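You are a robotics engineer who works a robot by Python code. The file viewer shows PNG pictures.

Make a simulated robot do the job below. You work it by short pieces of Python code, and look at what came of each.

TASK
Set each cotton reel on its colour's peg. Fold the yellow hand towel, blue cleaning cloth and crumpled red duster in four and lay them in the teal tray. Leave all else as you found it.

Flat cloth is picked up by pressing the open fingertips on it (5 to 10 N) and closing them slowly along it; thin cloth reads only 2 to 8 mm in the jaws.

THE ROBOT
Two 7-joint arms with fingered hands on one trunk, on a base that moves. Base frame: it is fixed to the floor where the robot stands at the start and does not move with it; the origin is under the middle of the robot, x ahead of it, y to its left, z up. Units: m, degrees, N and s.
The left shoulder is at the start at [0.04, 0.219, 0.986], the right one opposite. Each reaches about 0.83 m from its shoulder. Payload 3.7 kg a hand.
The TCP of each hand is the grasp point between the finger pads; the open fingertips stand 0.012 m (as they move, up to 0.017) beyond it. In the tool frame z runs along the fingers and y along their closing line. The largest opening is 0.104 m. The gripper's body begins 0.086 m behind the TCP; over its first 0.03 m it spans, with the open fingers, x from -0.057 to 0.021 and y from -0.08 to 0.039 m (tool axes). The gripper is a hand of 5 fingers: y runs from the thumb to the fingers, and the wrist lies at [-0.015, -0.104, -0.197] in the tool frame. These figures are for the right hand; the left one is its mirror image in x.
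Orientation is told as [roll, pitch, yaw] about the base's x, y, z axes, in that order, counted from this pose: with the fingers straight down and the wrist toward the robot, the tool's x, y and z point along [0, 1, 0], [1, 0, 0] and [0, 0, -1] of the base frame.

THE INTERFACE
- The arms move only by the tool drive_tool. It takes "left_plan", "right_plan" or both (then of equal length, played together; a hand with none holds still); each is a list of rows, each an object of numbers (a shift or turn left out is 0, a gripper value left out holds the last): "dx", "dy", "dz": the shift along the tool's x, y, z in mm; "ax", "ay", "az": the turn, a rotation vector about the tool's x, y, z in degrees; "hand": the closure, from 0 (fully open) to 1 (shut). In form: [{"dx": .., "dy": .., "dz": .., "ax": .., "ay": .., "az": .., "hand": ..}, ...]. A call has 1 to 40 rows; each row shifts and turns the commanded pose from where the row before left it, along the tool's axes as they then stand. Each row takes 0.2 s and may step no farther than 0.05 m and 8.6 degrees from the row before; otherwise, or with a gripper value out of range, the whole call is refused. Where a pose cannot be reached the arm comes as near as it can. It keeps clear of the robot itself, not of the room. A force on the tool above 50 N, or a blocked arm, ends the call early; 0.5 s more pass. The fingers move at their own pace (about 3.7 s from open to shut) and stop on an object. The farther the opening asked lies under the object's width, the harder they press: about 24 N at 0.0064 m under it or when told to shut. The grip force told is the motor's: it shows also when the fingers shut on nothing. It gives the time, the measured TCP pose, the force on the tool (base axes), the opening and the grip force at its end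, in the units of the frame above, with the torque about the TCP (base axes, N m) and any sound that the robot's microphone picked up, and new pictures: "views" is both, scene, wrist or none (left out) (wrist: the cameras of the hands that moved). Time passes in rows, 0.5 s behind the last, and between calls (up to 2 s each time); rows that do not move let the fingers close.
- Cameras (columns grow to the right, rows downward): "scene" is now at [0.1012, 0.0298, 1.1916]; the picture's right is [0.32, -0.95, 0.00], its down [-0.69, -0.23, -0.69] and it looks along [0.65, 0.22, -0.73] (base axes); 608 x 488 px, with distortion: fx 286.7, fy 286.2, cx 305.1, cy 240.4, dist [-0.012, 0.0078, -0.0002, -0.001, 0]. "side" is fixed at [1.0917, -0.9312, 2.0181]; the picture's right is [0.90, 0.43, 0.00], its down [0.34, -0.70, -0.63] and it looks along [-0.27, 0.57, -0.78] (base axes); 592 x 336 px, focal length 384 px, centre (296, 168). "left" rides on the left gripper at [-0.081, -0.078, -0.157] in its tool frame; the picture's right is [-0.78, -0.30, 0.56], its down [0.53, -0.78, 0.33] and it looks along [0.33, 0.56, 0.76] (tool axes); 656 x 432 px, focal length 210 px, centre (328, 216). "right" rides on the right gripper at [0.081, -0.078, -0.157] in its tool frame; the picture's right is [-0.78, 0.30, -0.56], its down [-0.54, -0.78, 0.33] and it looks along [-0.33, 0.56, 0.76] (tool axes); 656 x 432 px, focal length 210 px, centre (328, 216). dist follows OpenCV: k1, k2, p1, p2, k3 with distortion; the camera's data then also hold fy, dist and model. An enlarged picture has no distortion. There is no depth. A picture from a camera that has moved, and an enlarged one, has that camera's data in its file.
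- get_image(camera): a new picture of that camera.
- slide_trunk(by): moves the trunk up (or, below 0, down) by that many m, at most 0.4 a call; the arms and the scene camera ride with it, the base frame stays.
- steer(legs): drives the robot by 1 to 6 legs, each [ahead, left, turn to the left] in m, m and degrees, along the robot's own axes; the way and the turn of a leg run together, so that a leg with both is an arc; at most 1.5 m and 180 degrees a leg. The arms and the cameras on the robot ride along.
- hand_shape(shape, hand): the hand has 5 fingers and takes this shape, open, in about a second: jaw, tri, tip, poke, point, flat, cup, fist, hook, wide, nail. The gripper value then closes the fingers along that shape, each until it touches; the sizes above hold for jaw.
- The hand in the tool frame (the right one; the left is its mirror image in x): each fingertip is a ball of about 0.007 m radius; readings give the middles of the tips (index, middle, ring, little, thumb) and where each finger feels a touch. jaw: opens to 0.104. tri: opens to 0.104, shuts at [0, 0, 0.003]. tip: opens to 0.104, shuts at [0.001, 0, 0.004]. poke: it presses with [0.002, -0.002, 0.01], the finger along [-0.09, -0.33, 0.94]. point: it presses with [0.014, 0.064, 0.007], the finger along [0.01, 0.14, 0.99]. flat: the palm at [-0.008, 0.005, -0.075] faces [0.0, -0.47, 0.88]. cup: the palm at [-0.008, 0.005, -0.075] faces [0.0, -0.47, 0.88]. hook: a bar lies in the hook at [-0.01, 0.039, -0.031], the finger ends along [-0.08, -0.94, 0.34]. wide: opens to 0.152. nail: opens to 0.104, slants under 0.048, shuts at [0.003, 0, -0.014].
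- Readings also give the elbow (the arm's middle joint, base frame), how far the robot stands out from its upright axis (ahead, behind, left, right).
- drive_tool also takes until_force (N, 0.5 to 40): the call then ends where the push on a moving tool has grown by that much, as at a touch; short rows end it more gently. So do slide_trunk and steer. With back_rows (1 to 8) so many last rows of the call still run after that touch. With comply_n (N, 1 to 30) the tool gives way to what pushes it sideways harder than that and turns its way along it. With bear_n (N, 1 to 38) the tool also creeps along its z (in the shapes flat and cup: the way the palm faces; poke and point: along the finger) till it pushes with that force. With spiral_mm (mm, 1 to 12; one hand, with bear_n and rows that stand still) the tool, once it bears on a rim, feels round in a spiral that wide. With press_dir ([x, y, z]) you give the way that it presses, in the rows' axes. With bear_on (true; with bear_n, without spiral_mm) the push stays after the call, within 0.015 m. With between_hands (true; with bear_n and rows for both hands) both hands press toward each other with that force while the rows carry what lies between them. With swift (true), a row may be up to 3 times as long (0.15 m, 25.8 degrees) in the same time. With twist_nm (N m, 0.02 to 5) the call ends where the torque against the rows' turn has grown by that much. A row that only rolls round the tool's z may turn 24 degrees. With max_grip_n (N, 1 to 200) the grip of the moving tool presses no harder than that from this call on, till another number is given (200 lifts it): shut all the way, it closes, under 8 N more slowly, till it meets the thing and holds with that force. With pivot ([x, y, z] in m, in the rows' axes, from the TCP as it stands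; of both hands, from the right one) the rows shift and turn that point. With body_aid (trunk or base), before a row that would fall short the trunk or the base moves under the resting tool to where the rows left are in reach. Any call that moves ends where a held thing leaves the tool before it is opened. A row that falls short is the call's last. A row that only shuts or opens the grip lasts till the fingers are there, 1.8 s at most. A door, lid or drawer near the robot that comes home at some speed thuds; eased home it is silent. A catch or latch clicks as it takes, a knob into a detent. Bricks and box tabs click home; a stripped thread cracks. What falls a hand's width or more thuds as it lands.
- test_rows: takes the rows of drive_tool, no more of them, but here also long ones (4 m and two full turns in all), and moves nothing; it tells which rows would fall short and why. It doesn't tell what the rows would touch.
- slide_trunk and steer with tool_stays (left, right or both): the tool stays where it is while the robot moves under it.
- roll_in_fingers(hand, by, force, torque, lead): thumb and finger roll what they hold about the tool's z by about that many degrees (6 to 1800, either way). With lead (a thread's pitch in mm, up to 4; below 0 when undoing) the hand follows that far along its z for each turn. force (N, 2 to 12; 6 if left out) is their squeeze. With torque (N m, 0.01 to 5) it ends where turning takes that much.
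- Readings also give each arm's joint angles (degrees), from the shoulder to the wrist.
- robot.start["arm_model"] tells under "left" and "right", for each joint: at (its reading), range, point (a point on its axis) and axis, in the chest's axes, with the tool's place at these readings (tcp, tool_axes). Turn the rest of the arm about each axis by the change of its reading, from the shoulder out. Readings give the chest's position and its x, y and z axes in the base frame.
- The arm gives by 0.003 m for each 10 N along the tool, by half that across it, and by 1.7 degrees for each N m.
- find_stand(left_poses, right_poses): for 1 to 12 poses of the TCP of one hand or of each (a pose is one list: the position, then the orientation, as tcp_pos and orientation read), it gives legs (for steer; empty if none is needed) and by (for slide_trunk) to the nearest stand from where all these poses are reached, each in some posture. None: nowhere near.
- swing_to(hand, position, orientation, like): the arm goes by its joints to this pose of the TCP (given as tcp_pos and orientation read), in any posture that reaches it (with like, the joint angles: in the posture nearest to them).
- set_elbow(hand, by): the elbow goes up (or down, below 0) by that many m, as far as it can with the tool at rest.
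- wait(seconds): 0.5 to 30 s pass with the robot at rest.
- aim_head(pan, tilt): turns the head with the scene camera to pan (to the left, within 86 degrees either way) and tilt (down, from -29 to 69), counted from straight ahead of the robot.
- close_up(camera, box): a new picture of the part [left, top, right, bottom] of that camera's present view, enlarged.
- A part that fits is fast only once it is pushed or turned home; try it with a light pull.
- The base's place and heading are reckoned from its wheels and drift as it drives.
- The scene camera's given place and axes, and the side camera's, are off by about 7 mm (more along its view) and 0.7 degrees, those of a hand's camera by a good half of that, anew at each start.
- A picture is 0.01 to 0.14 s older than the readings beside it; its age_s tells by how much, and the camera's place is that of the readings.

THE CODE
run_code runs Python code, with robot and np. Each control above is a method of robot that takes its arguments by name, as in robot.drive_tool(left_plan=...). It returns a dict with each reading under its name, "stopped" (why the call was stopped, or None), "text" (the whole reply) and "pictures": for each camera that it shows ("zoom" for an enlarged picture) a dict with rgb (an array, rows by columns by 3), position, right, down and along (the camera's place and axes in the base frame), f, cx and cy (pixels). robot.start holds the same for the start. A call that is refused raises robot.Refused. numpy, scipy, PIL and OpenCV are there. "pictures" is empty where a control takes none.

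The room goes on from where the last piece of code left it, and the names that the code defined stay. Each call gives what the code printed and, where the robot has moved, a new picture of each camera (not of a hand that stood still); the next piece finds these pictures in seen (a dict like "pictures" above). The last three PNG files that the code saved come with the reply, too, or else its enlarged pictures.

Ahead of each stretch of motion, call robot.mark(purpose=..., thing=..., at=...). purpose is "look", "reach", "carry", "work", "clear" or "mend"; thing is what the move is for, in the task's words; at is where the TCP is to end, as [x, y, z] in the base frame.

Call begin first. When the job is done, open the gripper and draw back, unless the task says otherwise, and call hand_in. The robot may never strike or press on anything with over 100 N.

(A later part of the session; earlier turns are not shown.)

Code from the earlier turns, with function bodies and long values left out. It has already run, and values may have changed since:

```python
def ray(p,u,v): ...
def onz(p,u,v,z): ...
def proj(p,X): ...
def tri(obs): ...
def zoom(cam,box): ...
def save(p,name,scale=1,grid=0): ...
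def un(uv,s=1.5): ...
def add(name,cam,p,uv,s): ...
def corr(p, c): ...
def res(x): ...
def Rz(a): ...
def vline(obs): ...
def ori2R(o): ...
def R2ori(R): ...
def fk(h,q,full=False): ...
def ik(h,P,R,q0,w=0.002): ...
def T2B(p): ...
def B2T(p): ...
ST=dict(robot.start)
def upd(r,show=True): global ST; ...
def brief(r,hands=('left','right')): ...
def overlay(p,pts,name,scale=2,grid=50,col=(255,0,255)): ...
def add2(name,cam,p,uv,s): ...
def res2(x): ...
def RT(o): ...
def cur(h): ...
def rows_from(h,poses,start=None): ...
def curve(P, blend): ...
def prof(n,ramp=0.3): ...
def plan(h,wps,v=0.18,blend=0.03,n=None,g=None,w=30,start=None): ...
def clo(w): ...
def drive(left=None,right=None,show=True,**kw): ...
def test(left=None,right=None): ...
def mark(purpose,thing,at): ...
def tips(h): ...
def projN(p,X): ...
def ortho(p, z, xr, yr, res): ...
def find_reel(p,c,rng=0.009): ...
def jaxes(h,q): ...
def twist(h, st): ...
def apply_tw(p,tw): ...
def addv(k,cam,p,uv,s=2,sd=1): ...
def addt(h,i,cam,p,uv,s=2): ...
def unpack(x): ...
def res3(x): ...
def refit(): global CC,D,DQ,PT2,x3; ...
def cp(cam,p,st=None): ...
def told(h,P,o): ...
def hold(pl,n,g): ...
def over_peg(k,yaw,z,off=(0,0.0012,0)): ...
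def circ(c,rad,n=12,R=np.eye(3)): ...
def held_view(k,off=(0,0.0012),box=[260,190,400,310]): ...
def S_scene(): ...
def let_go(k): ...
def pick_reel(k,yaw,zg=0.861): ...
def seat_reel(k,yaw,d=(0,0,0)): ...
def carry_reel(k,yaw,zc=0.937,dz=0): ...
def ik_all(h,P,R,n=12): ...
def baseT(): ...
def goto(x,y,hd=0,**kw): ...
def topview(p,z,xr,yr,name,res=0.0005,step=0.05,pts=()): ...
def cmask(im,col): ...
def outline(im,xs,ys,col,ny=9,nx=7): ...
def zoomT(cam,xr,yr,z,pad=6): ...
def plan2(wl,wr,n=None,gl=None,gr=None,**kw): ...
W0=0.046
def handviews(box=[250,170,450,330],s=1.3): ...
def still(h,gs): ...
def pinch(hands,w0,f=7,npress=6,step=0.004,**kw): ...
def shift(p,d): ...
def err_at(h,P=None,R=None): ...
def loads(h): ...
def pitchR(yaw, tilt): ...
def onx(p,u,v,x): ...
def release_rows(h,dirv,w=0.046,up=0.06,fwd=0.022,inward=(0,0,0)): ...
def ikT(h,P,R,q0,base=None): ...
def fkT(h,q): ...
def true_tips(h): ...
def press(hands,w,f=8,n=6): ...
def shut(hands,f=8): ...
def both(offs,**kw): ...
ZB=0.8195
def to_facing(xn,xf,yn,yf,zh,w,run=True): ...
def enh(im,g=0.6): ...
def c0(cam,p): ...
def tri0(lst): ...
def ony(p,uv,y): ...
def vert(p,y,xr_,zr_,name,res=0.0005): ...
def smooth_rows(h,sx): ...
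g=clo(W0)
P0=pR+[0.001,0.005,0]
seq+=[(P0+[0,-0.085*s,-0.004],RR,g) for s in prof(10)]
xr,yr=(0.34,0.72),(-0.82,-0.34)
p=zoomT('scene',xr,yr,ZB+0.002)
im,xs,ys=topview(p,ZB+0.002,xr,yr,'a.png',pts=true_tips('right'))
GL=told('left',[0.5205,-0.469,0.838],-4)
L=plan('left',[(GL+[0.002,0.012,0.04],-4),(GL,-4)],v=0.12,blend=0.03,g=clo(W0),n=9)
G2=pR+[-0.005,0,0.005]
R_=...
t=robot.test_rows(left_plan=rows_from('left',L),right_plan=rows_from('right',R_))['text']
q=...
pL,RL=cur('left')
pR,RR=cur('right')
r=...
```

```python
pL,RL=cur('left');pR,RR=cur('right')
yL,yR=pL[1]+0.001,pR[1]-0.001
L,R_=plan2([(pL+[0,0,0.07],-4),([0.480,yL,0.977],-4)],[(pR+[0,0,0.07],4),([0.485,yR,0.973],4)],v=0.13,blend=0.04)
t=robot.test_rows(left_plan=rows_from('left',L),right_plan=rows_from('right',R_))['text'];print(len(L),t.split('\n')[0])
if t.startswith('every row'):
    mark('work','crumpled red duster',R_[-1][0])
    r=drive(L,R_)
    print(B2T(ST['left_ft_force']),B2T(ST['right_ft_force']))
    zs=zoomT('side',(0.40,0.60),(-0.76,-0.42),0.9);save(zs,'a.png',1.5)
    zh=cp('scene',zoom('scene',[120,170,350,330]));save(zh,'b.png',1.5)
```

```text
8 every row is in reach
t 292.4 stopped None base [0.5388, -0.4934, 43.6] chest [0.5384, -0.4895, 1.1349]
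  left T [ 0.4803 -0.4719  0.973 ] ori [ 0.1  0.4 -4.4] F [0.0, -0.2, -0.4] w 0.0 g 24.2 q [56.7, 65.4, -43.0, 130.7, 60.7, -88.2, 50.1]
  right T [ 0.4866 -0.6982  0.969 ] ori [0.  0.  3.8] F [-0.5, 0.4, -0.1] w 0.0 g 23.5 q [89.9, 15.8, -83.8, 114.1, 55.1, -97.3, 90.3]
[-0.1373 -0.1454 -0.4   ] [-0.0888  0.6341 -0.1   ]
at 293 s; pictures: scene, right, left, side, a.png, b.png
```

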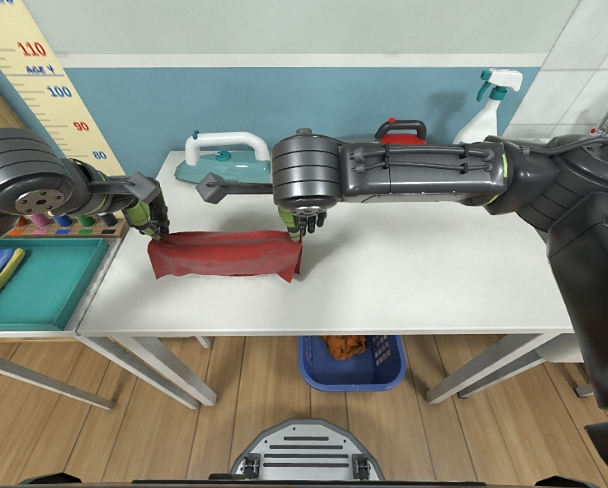

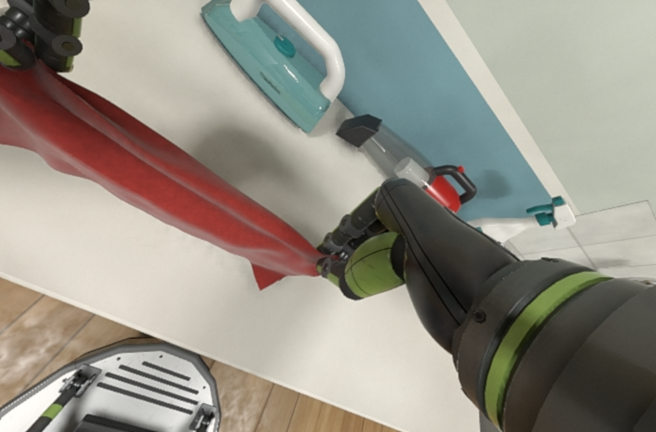

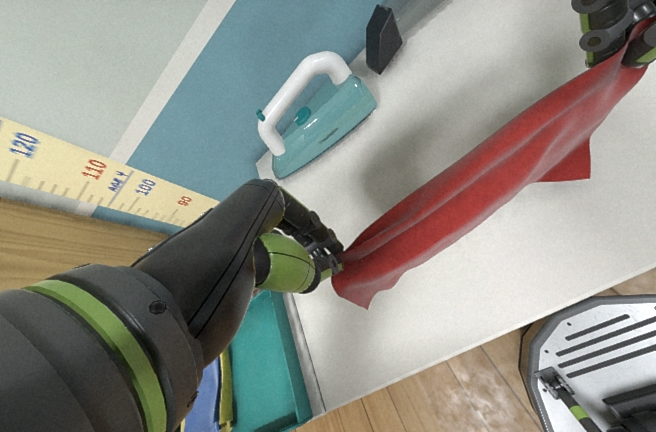

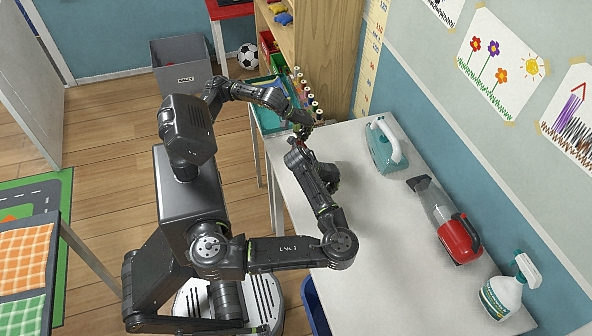

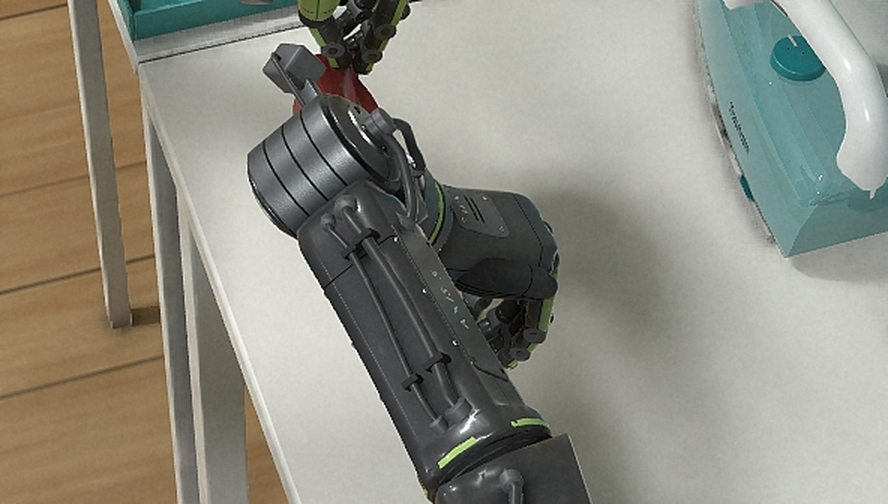

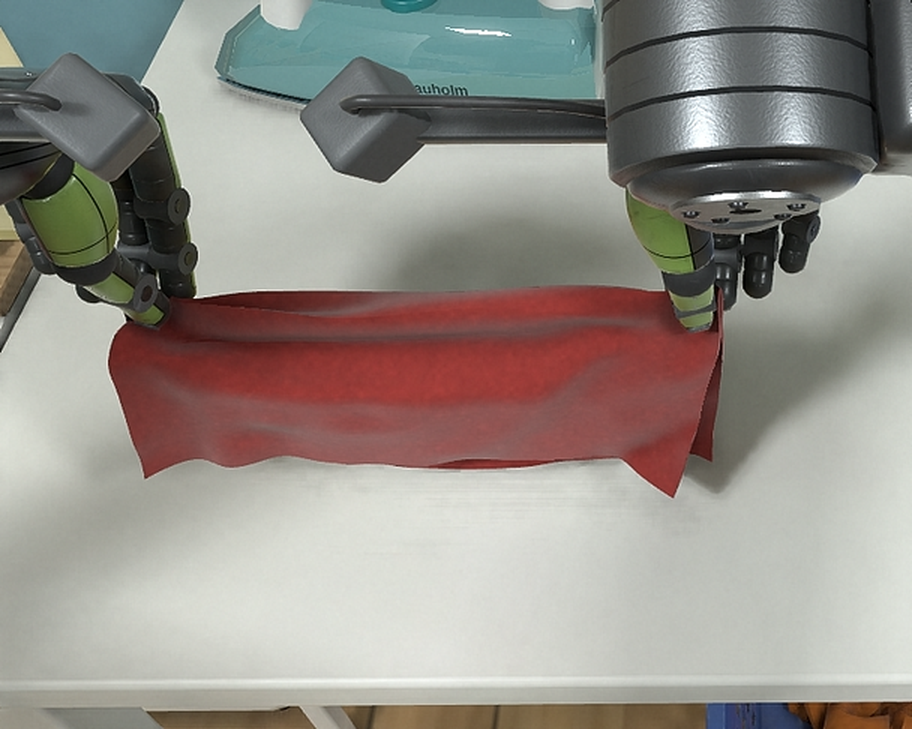

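```python
pL,RL=cur('left');pR,RR=cur('right')
path=[(0.026,0.947),(0.075,0.912),(0.136,0.850),(0.153,0.8378)]
L,R_=plan2([([pL[0]+a,yL,z+0.0038],-4) for a,z in path],[([pR[0]+a-0.001,yR,z],4) for a,z in path],v=0.11,blend=0.02)
t=robot.test_rows(left_plan=rows_from('left',L),right_plan=rows_from('right',R_))['text'];print(len(L),t.split('\n')[0])
if t.startswith('every row'):
    mark('work','crumpled red duster',R_[-1][0])
    r=drive(L,R_)
    print(B2T(ST['left_ft_force']),B2T(ST['right_ft_force']))
    zh=cp('scene',zoom('scene',[140,180,340,310]));save(zh,'c.png',1.5)
    for h,n in (('left','a.png'),('right','b.png')):
        q=cp(h,robot.get_image(camera=h)['pictures'][h]);topview(q,ZB+0.004,xr,yr,n)
```

```text
13 every row is in reach
t 296.9 stopped None base [0.5388, -0.4934, 43.6] chest [0.5391, -0.4888, 1.1353]
  left T [ 0.6339 -0.4726  0.8413] ori [ 0.1 -0.3 -3.8] F [0.1, -0.6, 0.2] w 0.0 g 24.3 q [52.9, 46.0, -53.7, 93.3, 44.0, -67.5, 36.2]
  right T [ 0.6375 -0.696   0.8374] ori [0.  0.  4.2] F [-0.1, 0.2, 0.6] w 0.0 g 23.9 q [78.7, 10.1, -92.3, 76.9, 44.7, -68.9, 72.3]
[-0.3393 -0.5049  0.2   ] [0.0646 0.2141 0.6   ]
at 297 s; pictures: scene, right, left, side, c.png, a.png, b.png
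```

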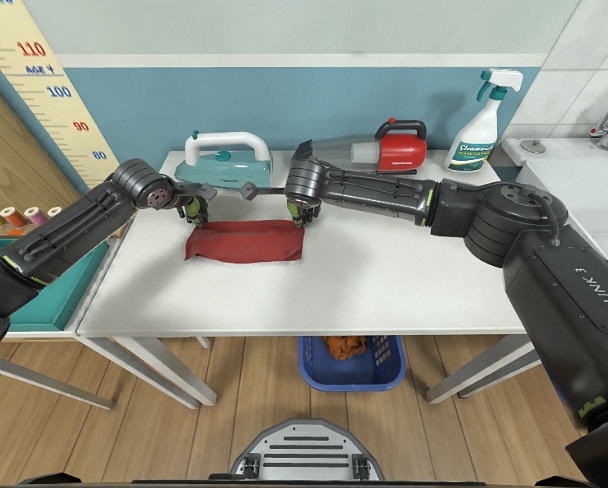

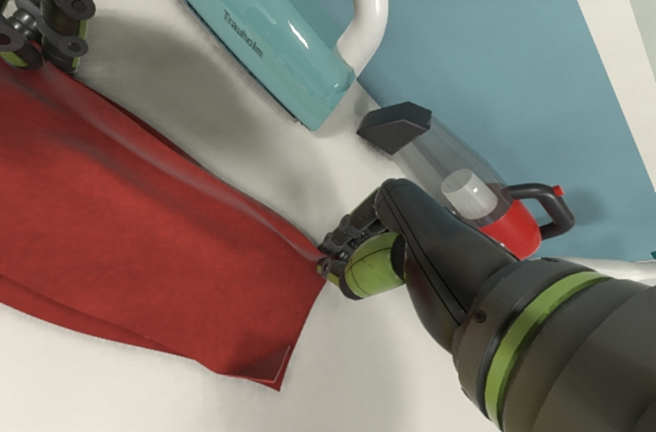

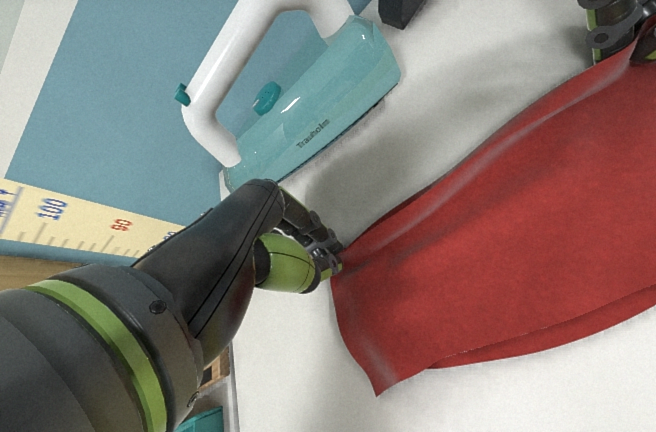

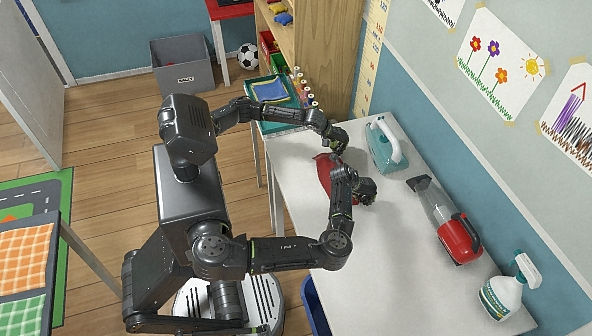

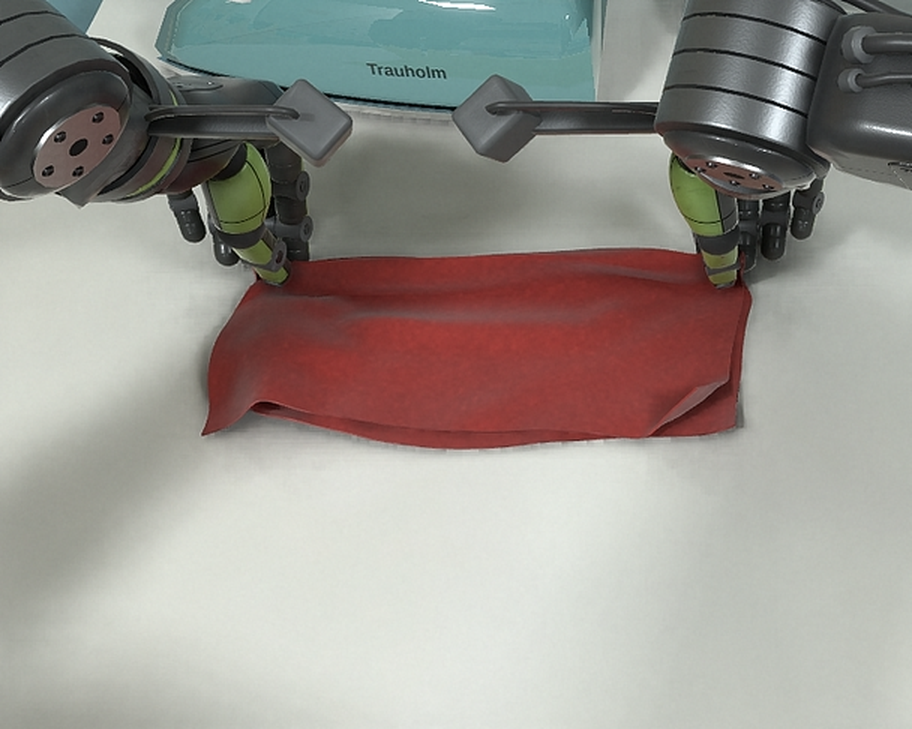

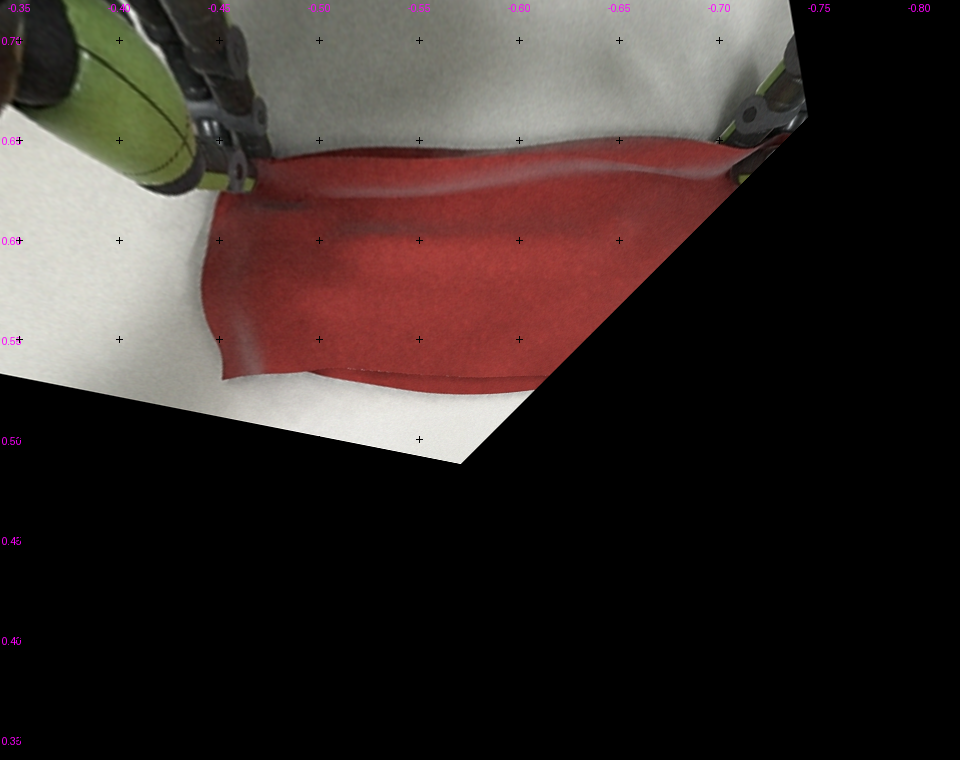

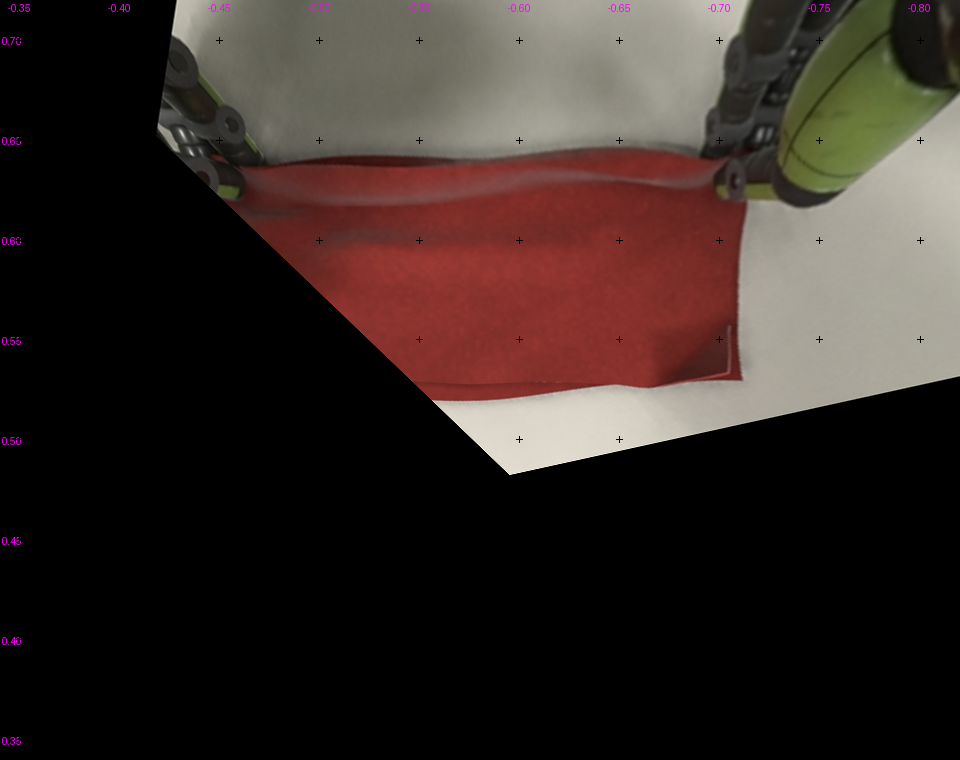

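```python
L=release_rows('left',[1,0,0]);R_=release_rows('right',[1,0,0])
mark('clear','crumpled red duster',R_[-1][0])
r=drive(L,R_)
xr,yr=(0.44,0.74),(-0.78,-0.38)
zh=zoomT('scene',xr,yr,ZB+0.004);im,xs,ys=topview(zh,ZB+0.004,xr,yr,'a.png',res=0.0004)
m=outline(im,xs,ys,'red')
zs=zoomT('side',xr,yr,ZB+0.004);topview(zs,ZB+0.004,xr,yr,'b.png',res=0.0004)
q=cp('right',zoom('right',[60,150,400,432]));save(q,'c.png',1.4)
```

```text
t 299.6 stopped None base [0.5388, -0.4934, 43.6] chest [0.5396, -0.4887, 1.134]
  left T [ 0.6559 -0.4727  0.9017] ori [ 0.1 -0.1 -3.9] F [-0.1, 0.0, 0.1] w 0.0452 g 0.0 q [60.7, 43.4, -51.6, 89.8, 48.6, -74.2, 32.1]
  right T [ 0.6602 -0.6962  0.8973] ori [ 0.  -0.1  4.3] F [0.1, 0.1, -0.1] w 0.0462 g 0.1 q [84.9, 9.0, -89.4, 73.2, 51.6, -71.0, 66.4]
red area 0.0350 x 0.521..0.664 y -0.717..-0.442
 at y: near,far,mid ['-0.462: 0.530 0.653 0.591', '-0.491: 0.537 0.655 0.596', '-0.520: 0.528 0.657 0.592', '-0.550: 0.522 0.660 0.591', '-0.579: 0.521 0.661 0.591', '-0.608: 0.524 0.661 0.593', '-0.638: 0.527 0.661 0.594', '-0.667: 0.530 0.663 0.596', '-0.696: 0.532 0.662 0.597']
 at x: left,right,mid ['0.644: -0.443 -0.716 -0.579', '0.627: -0.447 -0.714 -0.581', '0.610: -0.448 -0.714 -0.581', '0.592: -0.444 -0.712 -0.578', '0.575: -0.443 -0.711 -0.577', '0.558: -0.447 -0.710 -0.579', '0.541: -0.453 -0.710 -0.581']
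at 300 s; pictures: scene, right, left, side, a.png, b.png, c.png
```

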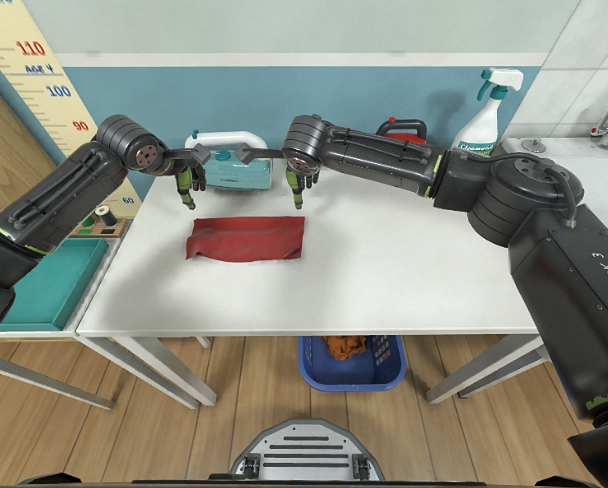

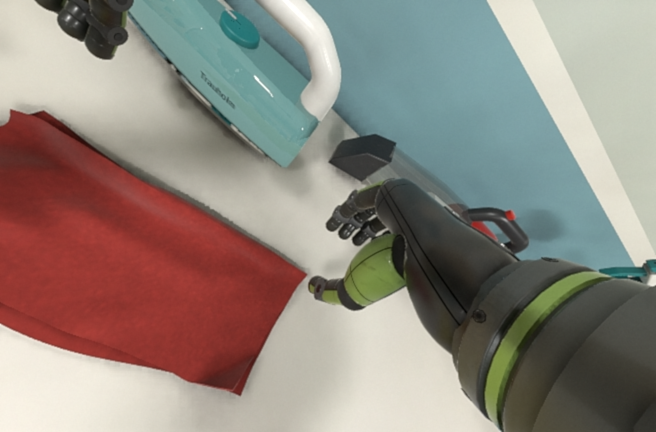

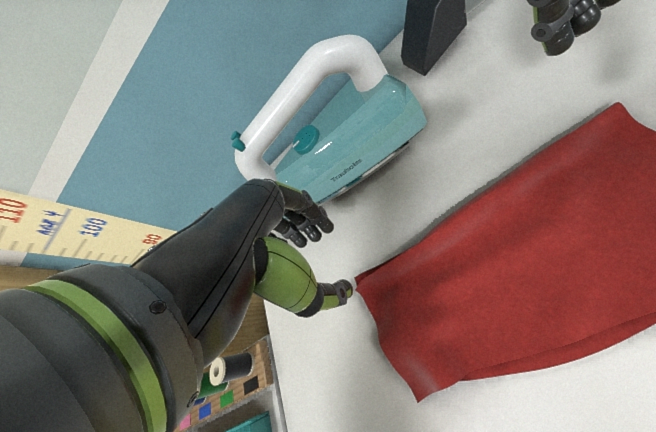

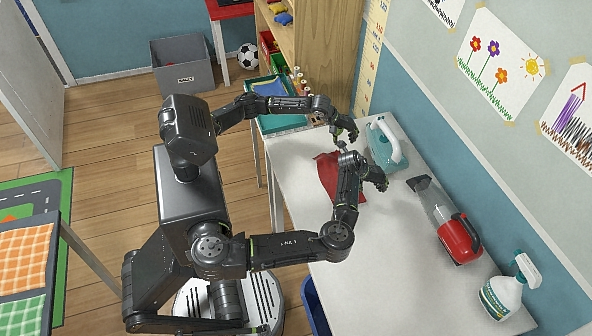

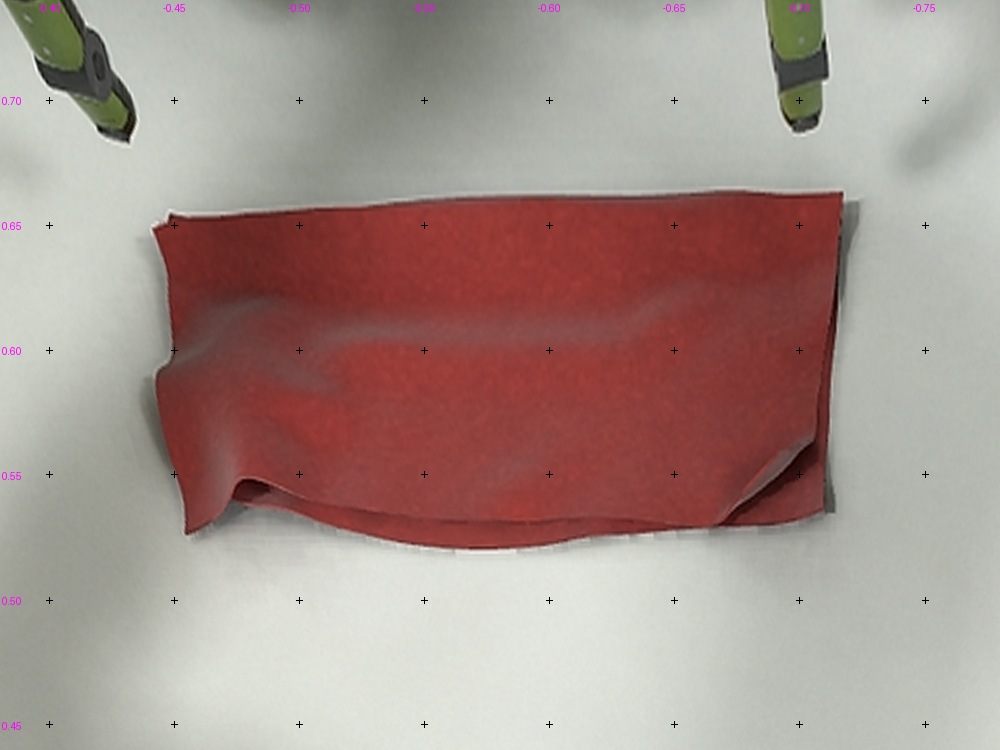

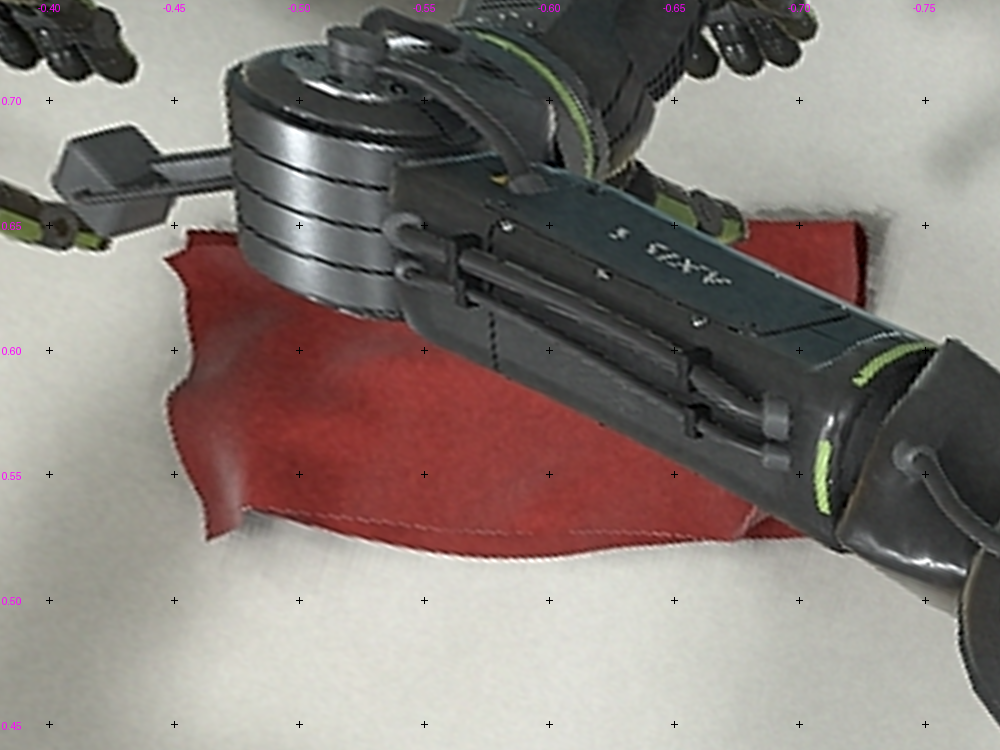

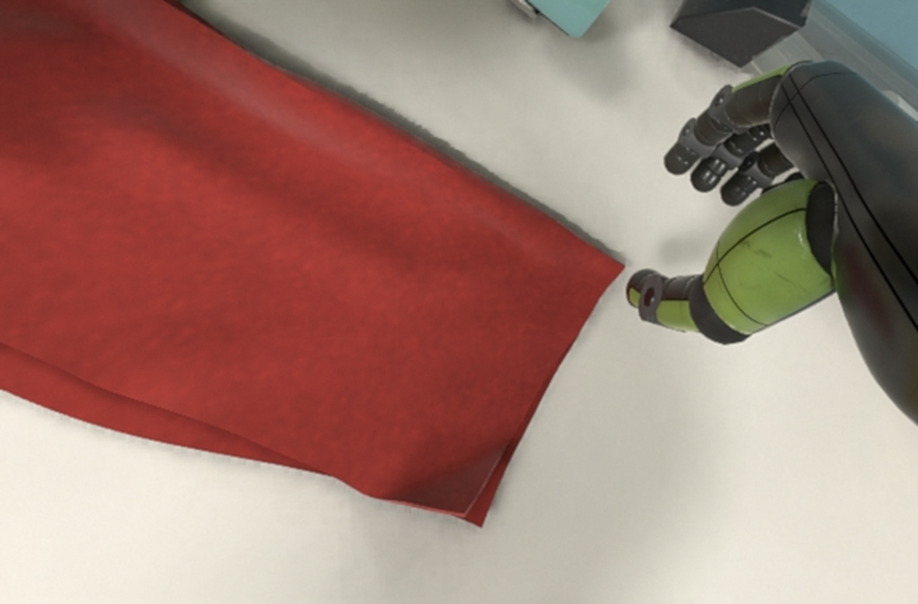

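```python
qr=cp('right',robot.get_image(camera='right')['pictures']['right']);ql=cp('left',robot.get_image(camera='left')['pictures']['left'])
for z in (0.8235,0.829,0.834):
    o=[]
    for P_ in (zh,qr,ql):
        im_,xs_,ys_=ortho(P_,z,(0.50,0.70),(-0.60,-0.56),0.0005);m_=cmask(im_,'red');ii=np.nonzero(m_.mean(1)>0.5)[0];o.append((round(xs_[ii.max()],4),round(xs_[ii.min()],4)))
    print(z,o)
to_facing(0.544,0.639,-0.579,-0.580,0.842,W0,run=False)
```

```text
0.8235 [(np.float64(0.521), np.float64(0.661)), (np.float64(0.5235), np.float64(0.6545)), (np.float64(0.5265), np.float64(0.6575))]
0.829 [(np.float64(0.517), np.float64(0.6555)), (np.float64(0.5245), np.float64(0.6525)), (np.float64(0.5275), np.float64(0.6555))]
0.834 [(np.float64(0.5135), np.float64(0.6505)), (np.float64(0.5255), np.float64(0.6505)), (np.float64(0.5285), np.float64(0.6535))]
[np.float64(6.591421779589254), np.float64(6.569799372747795)]
every row is in reach
every row is in reach
left fingertips at the last pose, as now bent (base frame): [[0.882, -0.011, 0.843], [0.894, 0.0, 0.843], [0.907, 0.011, 0.847], [0.918, 0.02, 0.859], [0.844, 0.037, 0.844]]
right fingertips at the last pose, as now bent (base frame): [[0.765, -0.027, 0.84], [0.777, -0.015, 0.84], [0.79, -0.003, 0.844], [0.798, 0.008, 0.856], [0.811, -0.067, 0.841]]
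at 300 s; pictures: scene, side
```

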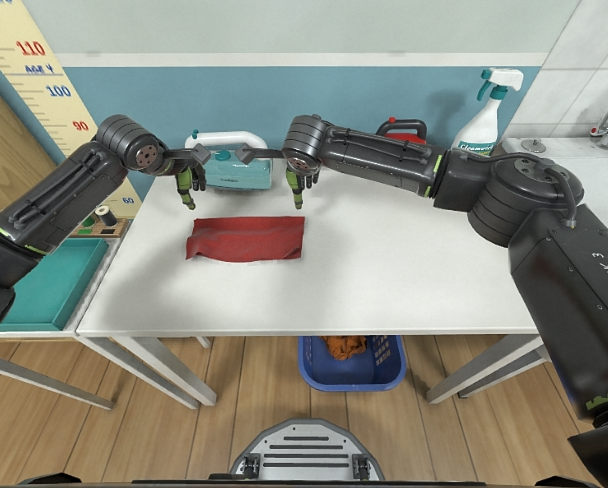

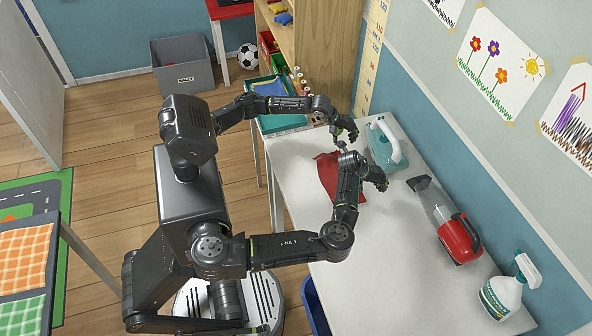

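```python
mark('reach','crumpled red duster',told('right',[0.5435,-0.579,0.841],90))
r=to_facing(0.5435,0.638,-0.579,-0.580,0.841,W0)
for h in ('left','right'): print(h,np.round(true_tips(h),4))
q=cp('right',zoom('right',[200,100,520,432]));topview(q,ZB+0.006,xr,yr,'a.png',res=0.0004,pts=true_tips('right')+true_tips('left'))
q=cp('left',zoom('left',[150,100,470,432]));topview(q,ZB+0.006,xr,yr,'b.png',res=0.0004,pts=true_tips('right')+true_tips('left'))
zh=zoomT('scene',xr,yr,ZB+0.004);topview(zh,ZB+0.004,xr,yr,'c.png',res=0.0004,pts=true_tips('right')+true_tips('left'))
```

```text
[np.float64(6.594022451449715), np.float64(6.572325430122484)]
every row is in reach
t 303.9 stopped None base [0.5388, -0.4934, 43.6] chest [0.5398, -0.4886, 1.1345]
  left T [ 0.6389 -0.5842  0.8452] ori [ -0.3  -0.1 -89.8] F [-0.2, 0.1, 0.1] w 0.0452 g 0.0 q [65.8, 22.8, -52.0, 52.0, 90.1, -83.6, -70.2]
  right T [ 0.543  -0.5738  0.8429] ori [ 0.4  0.2 90. ] F [-0.3, -0.3, 0.0] w 0.0462 g 0.2 q [75.5, 0.5, -84.4, 62.8, 94.7, -56.3, -34.4]
left [[ 0.6341 -0.6106  0.8367]
 [ 0.6504 -0.6111  0.8363]
 [ 0.6656 -0.6111  0.8403]
 [ 0.6816 -0.6122  0.8519]
 [ 0.6392 -0.5503  0.8374]]
right [[ 0.5371 -0.5484  0.8377]
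 [ 0.554  -0.5476  0.8372]
 [ 0.5719 -0.5478  0.841 ]
 [ 0.5865 -0.5452  0.8537]
 [ 0.5437 -0.6094  0.8383]]
at 304 s; pictures: scene, right, left, side, a.png, b.png, c.png
```

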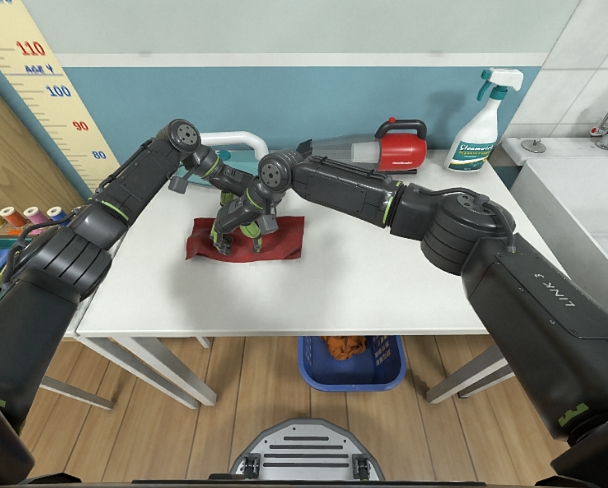

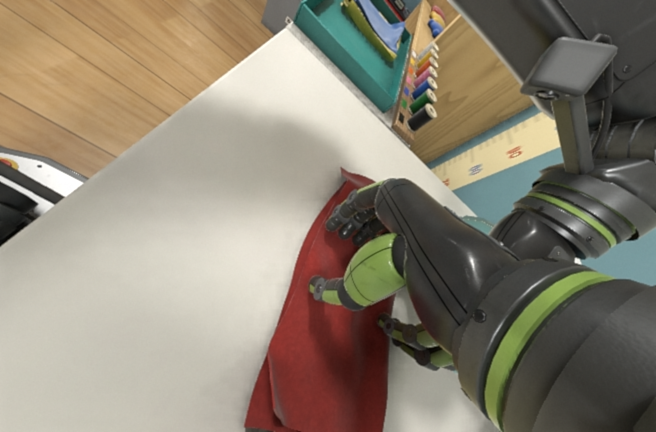

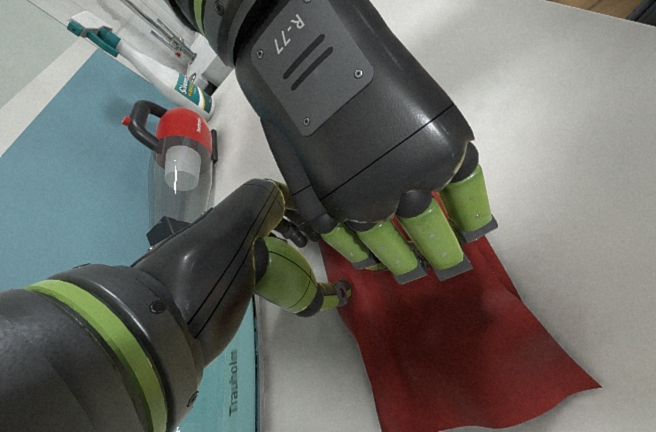

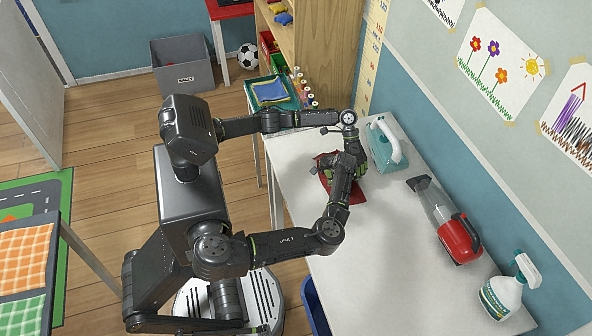

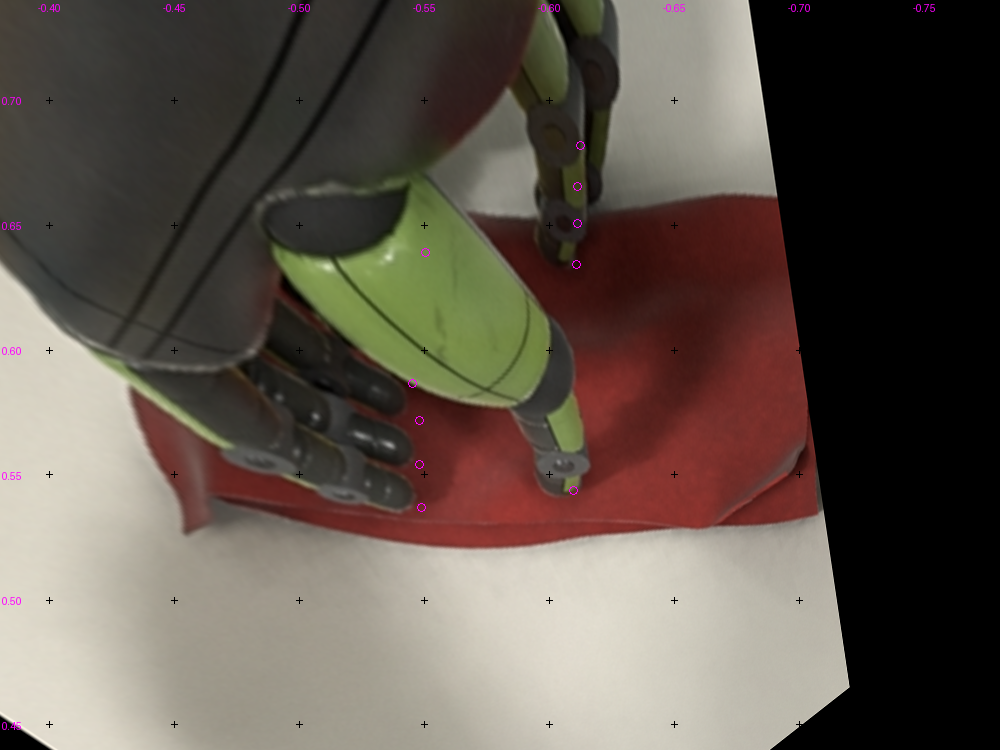

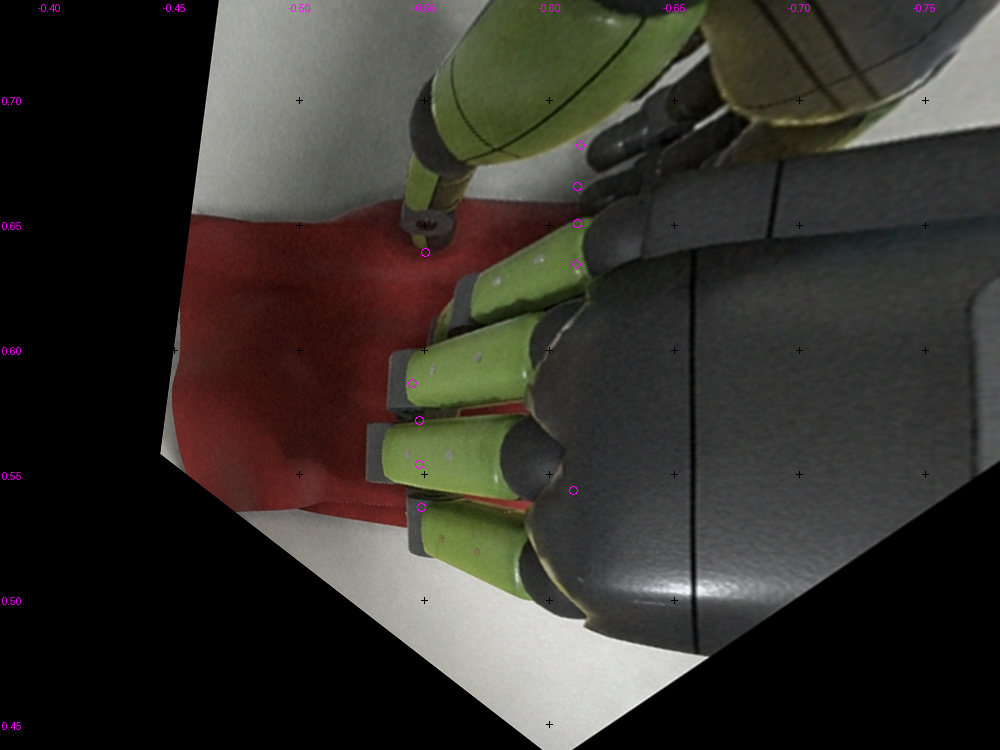

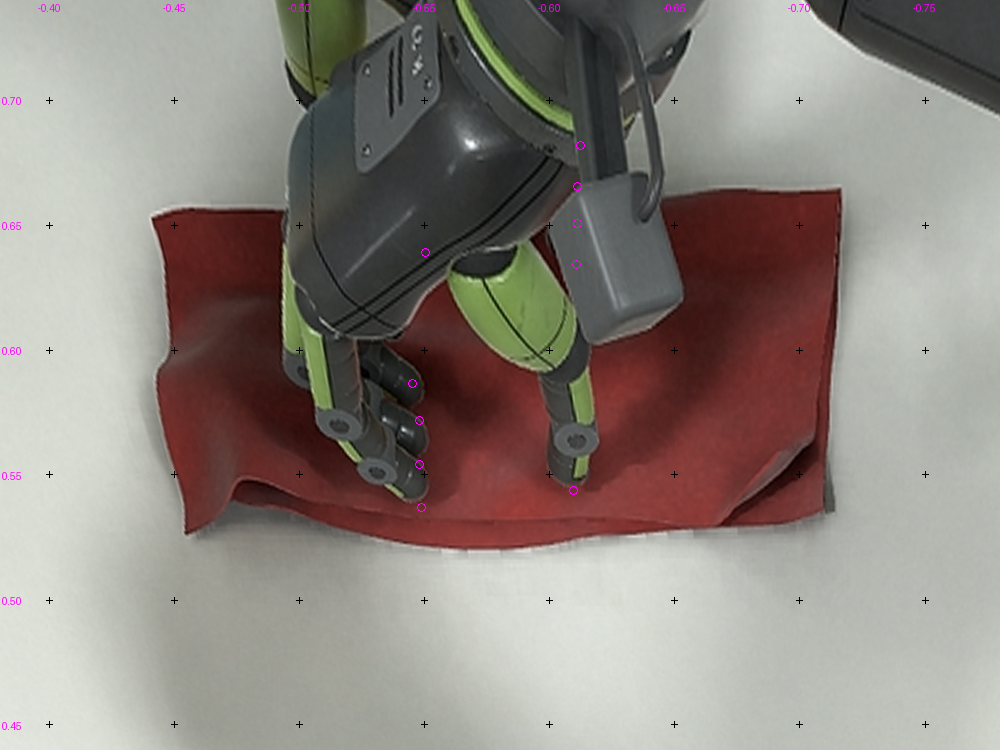

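```python
pL,RL=cur('left');pR,RR=cur('right')
r=drive([(pL+[0.002,0,-0.002],RL,clo(W0))]*6,[(pR+[0.003,0,-0.002],RR,clo(W0))]*6,bear_n=7.5,bear_on=True)
for h in ('left','right'): loads(h)
if r['stopped'] is None:
    r=shut(('left','right'),7.5)
    handviews()
    save(zoomT('scene',xr,yr,ZB+0.004),'c.png',1.4)
```

```text
t 305.6 stopped None base [0.5388, -0.4934, 43.6] chest [0.539, -0.49, 1.1345]
  left T [ 0.641  -0.5849  0.8371] ori [ -0.1  -0.7 -89.7] F [0.0, 0.6, 8.7] w 0.0452 g 0.1 q [65.3, 22.0, -51.6, 49.6, 90.1, -82.8, -72.3]
  right T [ 0.5461 -0.5742  0.8344] ori [ 0.3 -0.2 89.9] F [0.4, 0.4, 7.3] w 0.0465 g 0.1 q [74.3, -0.1, -84.1, 60.8, 94.7, -55.8, -36.3]
left F(T) [-0.0537  0.3946  5.57  ] F now [0.412  0.4362 8.7   ] M tool [-0.2486 -0.0436 -0.0201] tips [[-0.0054, 0.0303, 0.0038], [0.0109, 0.0309, 0.0041], [0.026, 0.0309, 0.0001], [0.042, 0.0321, -0.0116], [-0.0001, -0.03, 0.003]]
right F(T) [-0.0299 -0.4394  5.08  ] F now [0.5655 0.0161 7.3   ] M tool [-0.1413  0.0181  0.0693] tips [[0.0065, 0.0297, 0.0037], [-0.011, 0.0302, 0.0043], [-0.0282, 0.0303, 0.0001], [-0.0428, 0.0329, -0.0127], [0.0, -0.0313, 0.0032]]
t 308.7 stopped None base [0.5388, -0.4934, 43.6] chest [0.5386, -0.4903, 1.1345]
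  left T [ 0.6394 -0.5845  0.8376] ori [ -0.2  -0.3 -89.8] F [-3.0, -1.1, 7.7] w 0.0 g 24.3 q [65.3, 22.1, -51.8, 50.1, 89.9, -83.0, -71.9]
  right T [ 0.5459 -0.5744  0.8349] ori [ 0.1 -0.3 89.9] F [1.3, 1.7, 7.1] w 0.0 g 24.4 q [74.4, 0.1, -84.1, 61.0, 94.5, -55.7, -36.2]
left F(T) [-0.9374  0.6241  7.84  ] F now [-2.9363  1.2603  7.7   ] M tool [-0.0644 -0.0338  0.01  ] tips [[-0.0045, 0.0052, 0.0051], [0.01, 0.0044, 0.0038], [0.026, 0.0002, -0.0002], [0.042, 0.0015, -0.0124], [-0.0019, -0.0105, 0.0033]]
right F(T) [1.6463 0.3158 6.94  ] F now [2.1124 0.3432 7.1   ] M tool [-0.0643 -0.0195  0.0398] tips [[0.0063, 0.0059, 0.0049], [-0.0128, 0.0035, 0.0041], [-0.028, 0.0003, 0.0009], [-0.0416, 0.0017, -0.0137], [-0.0001, -0.0058, 0.002]]
at 309 s; pictures: scene, right, left, side, a.png, b.png, c.png
```

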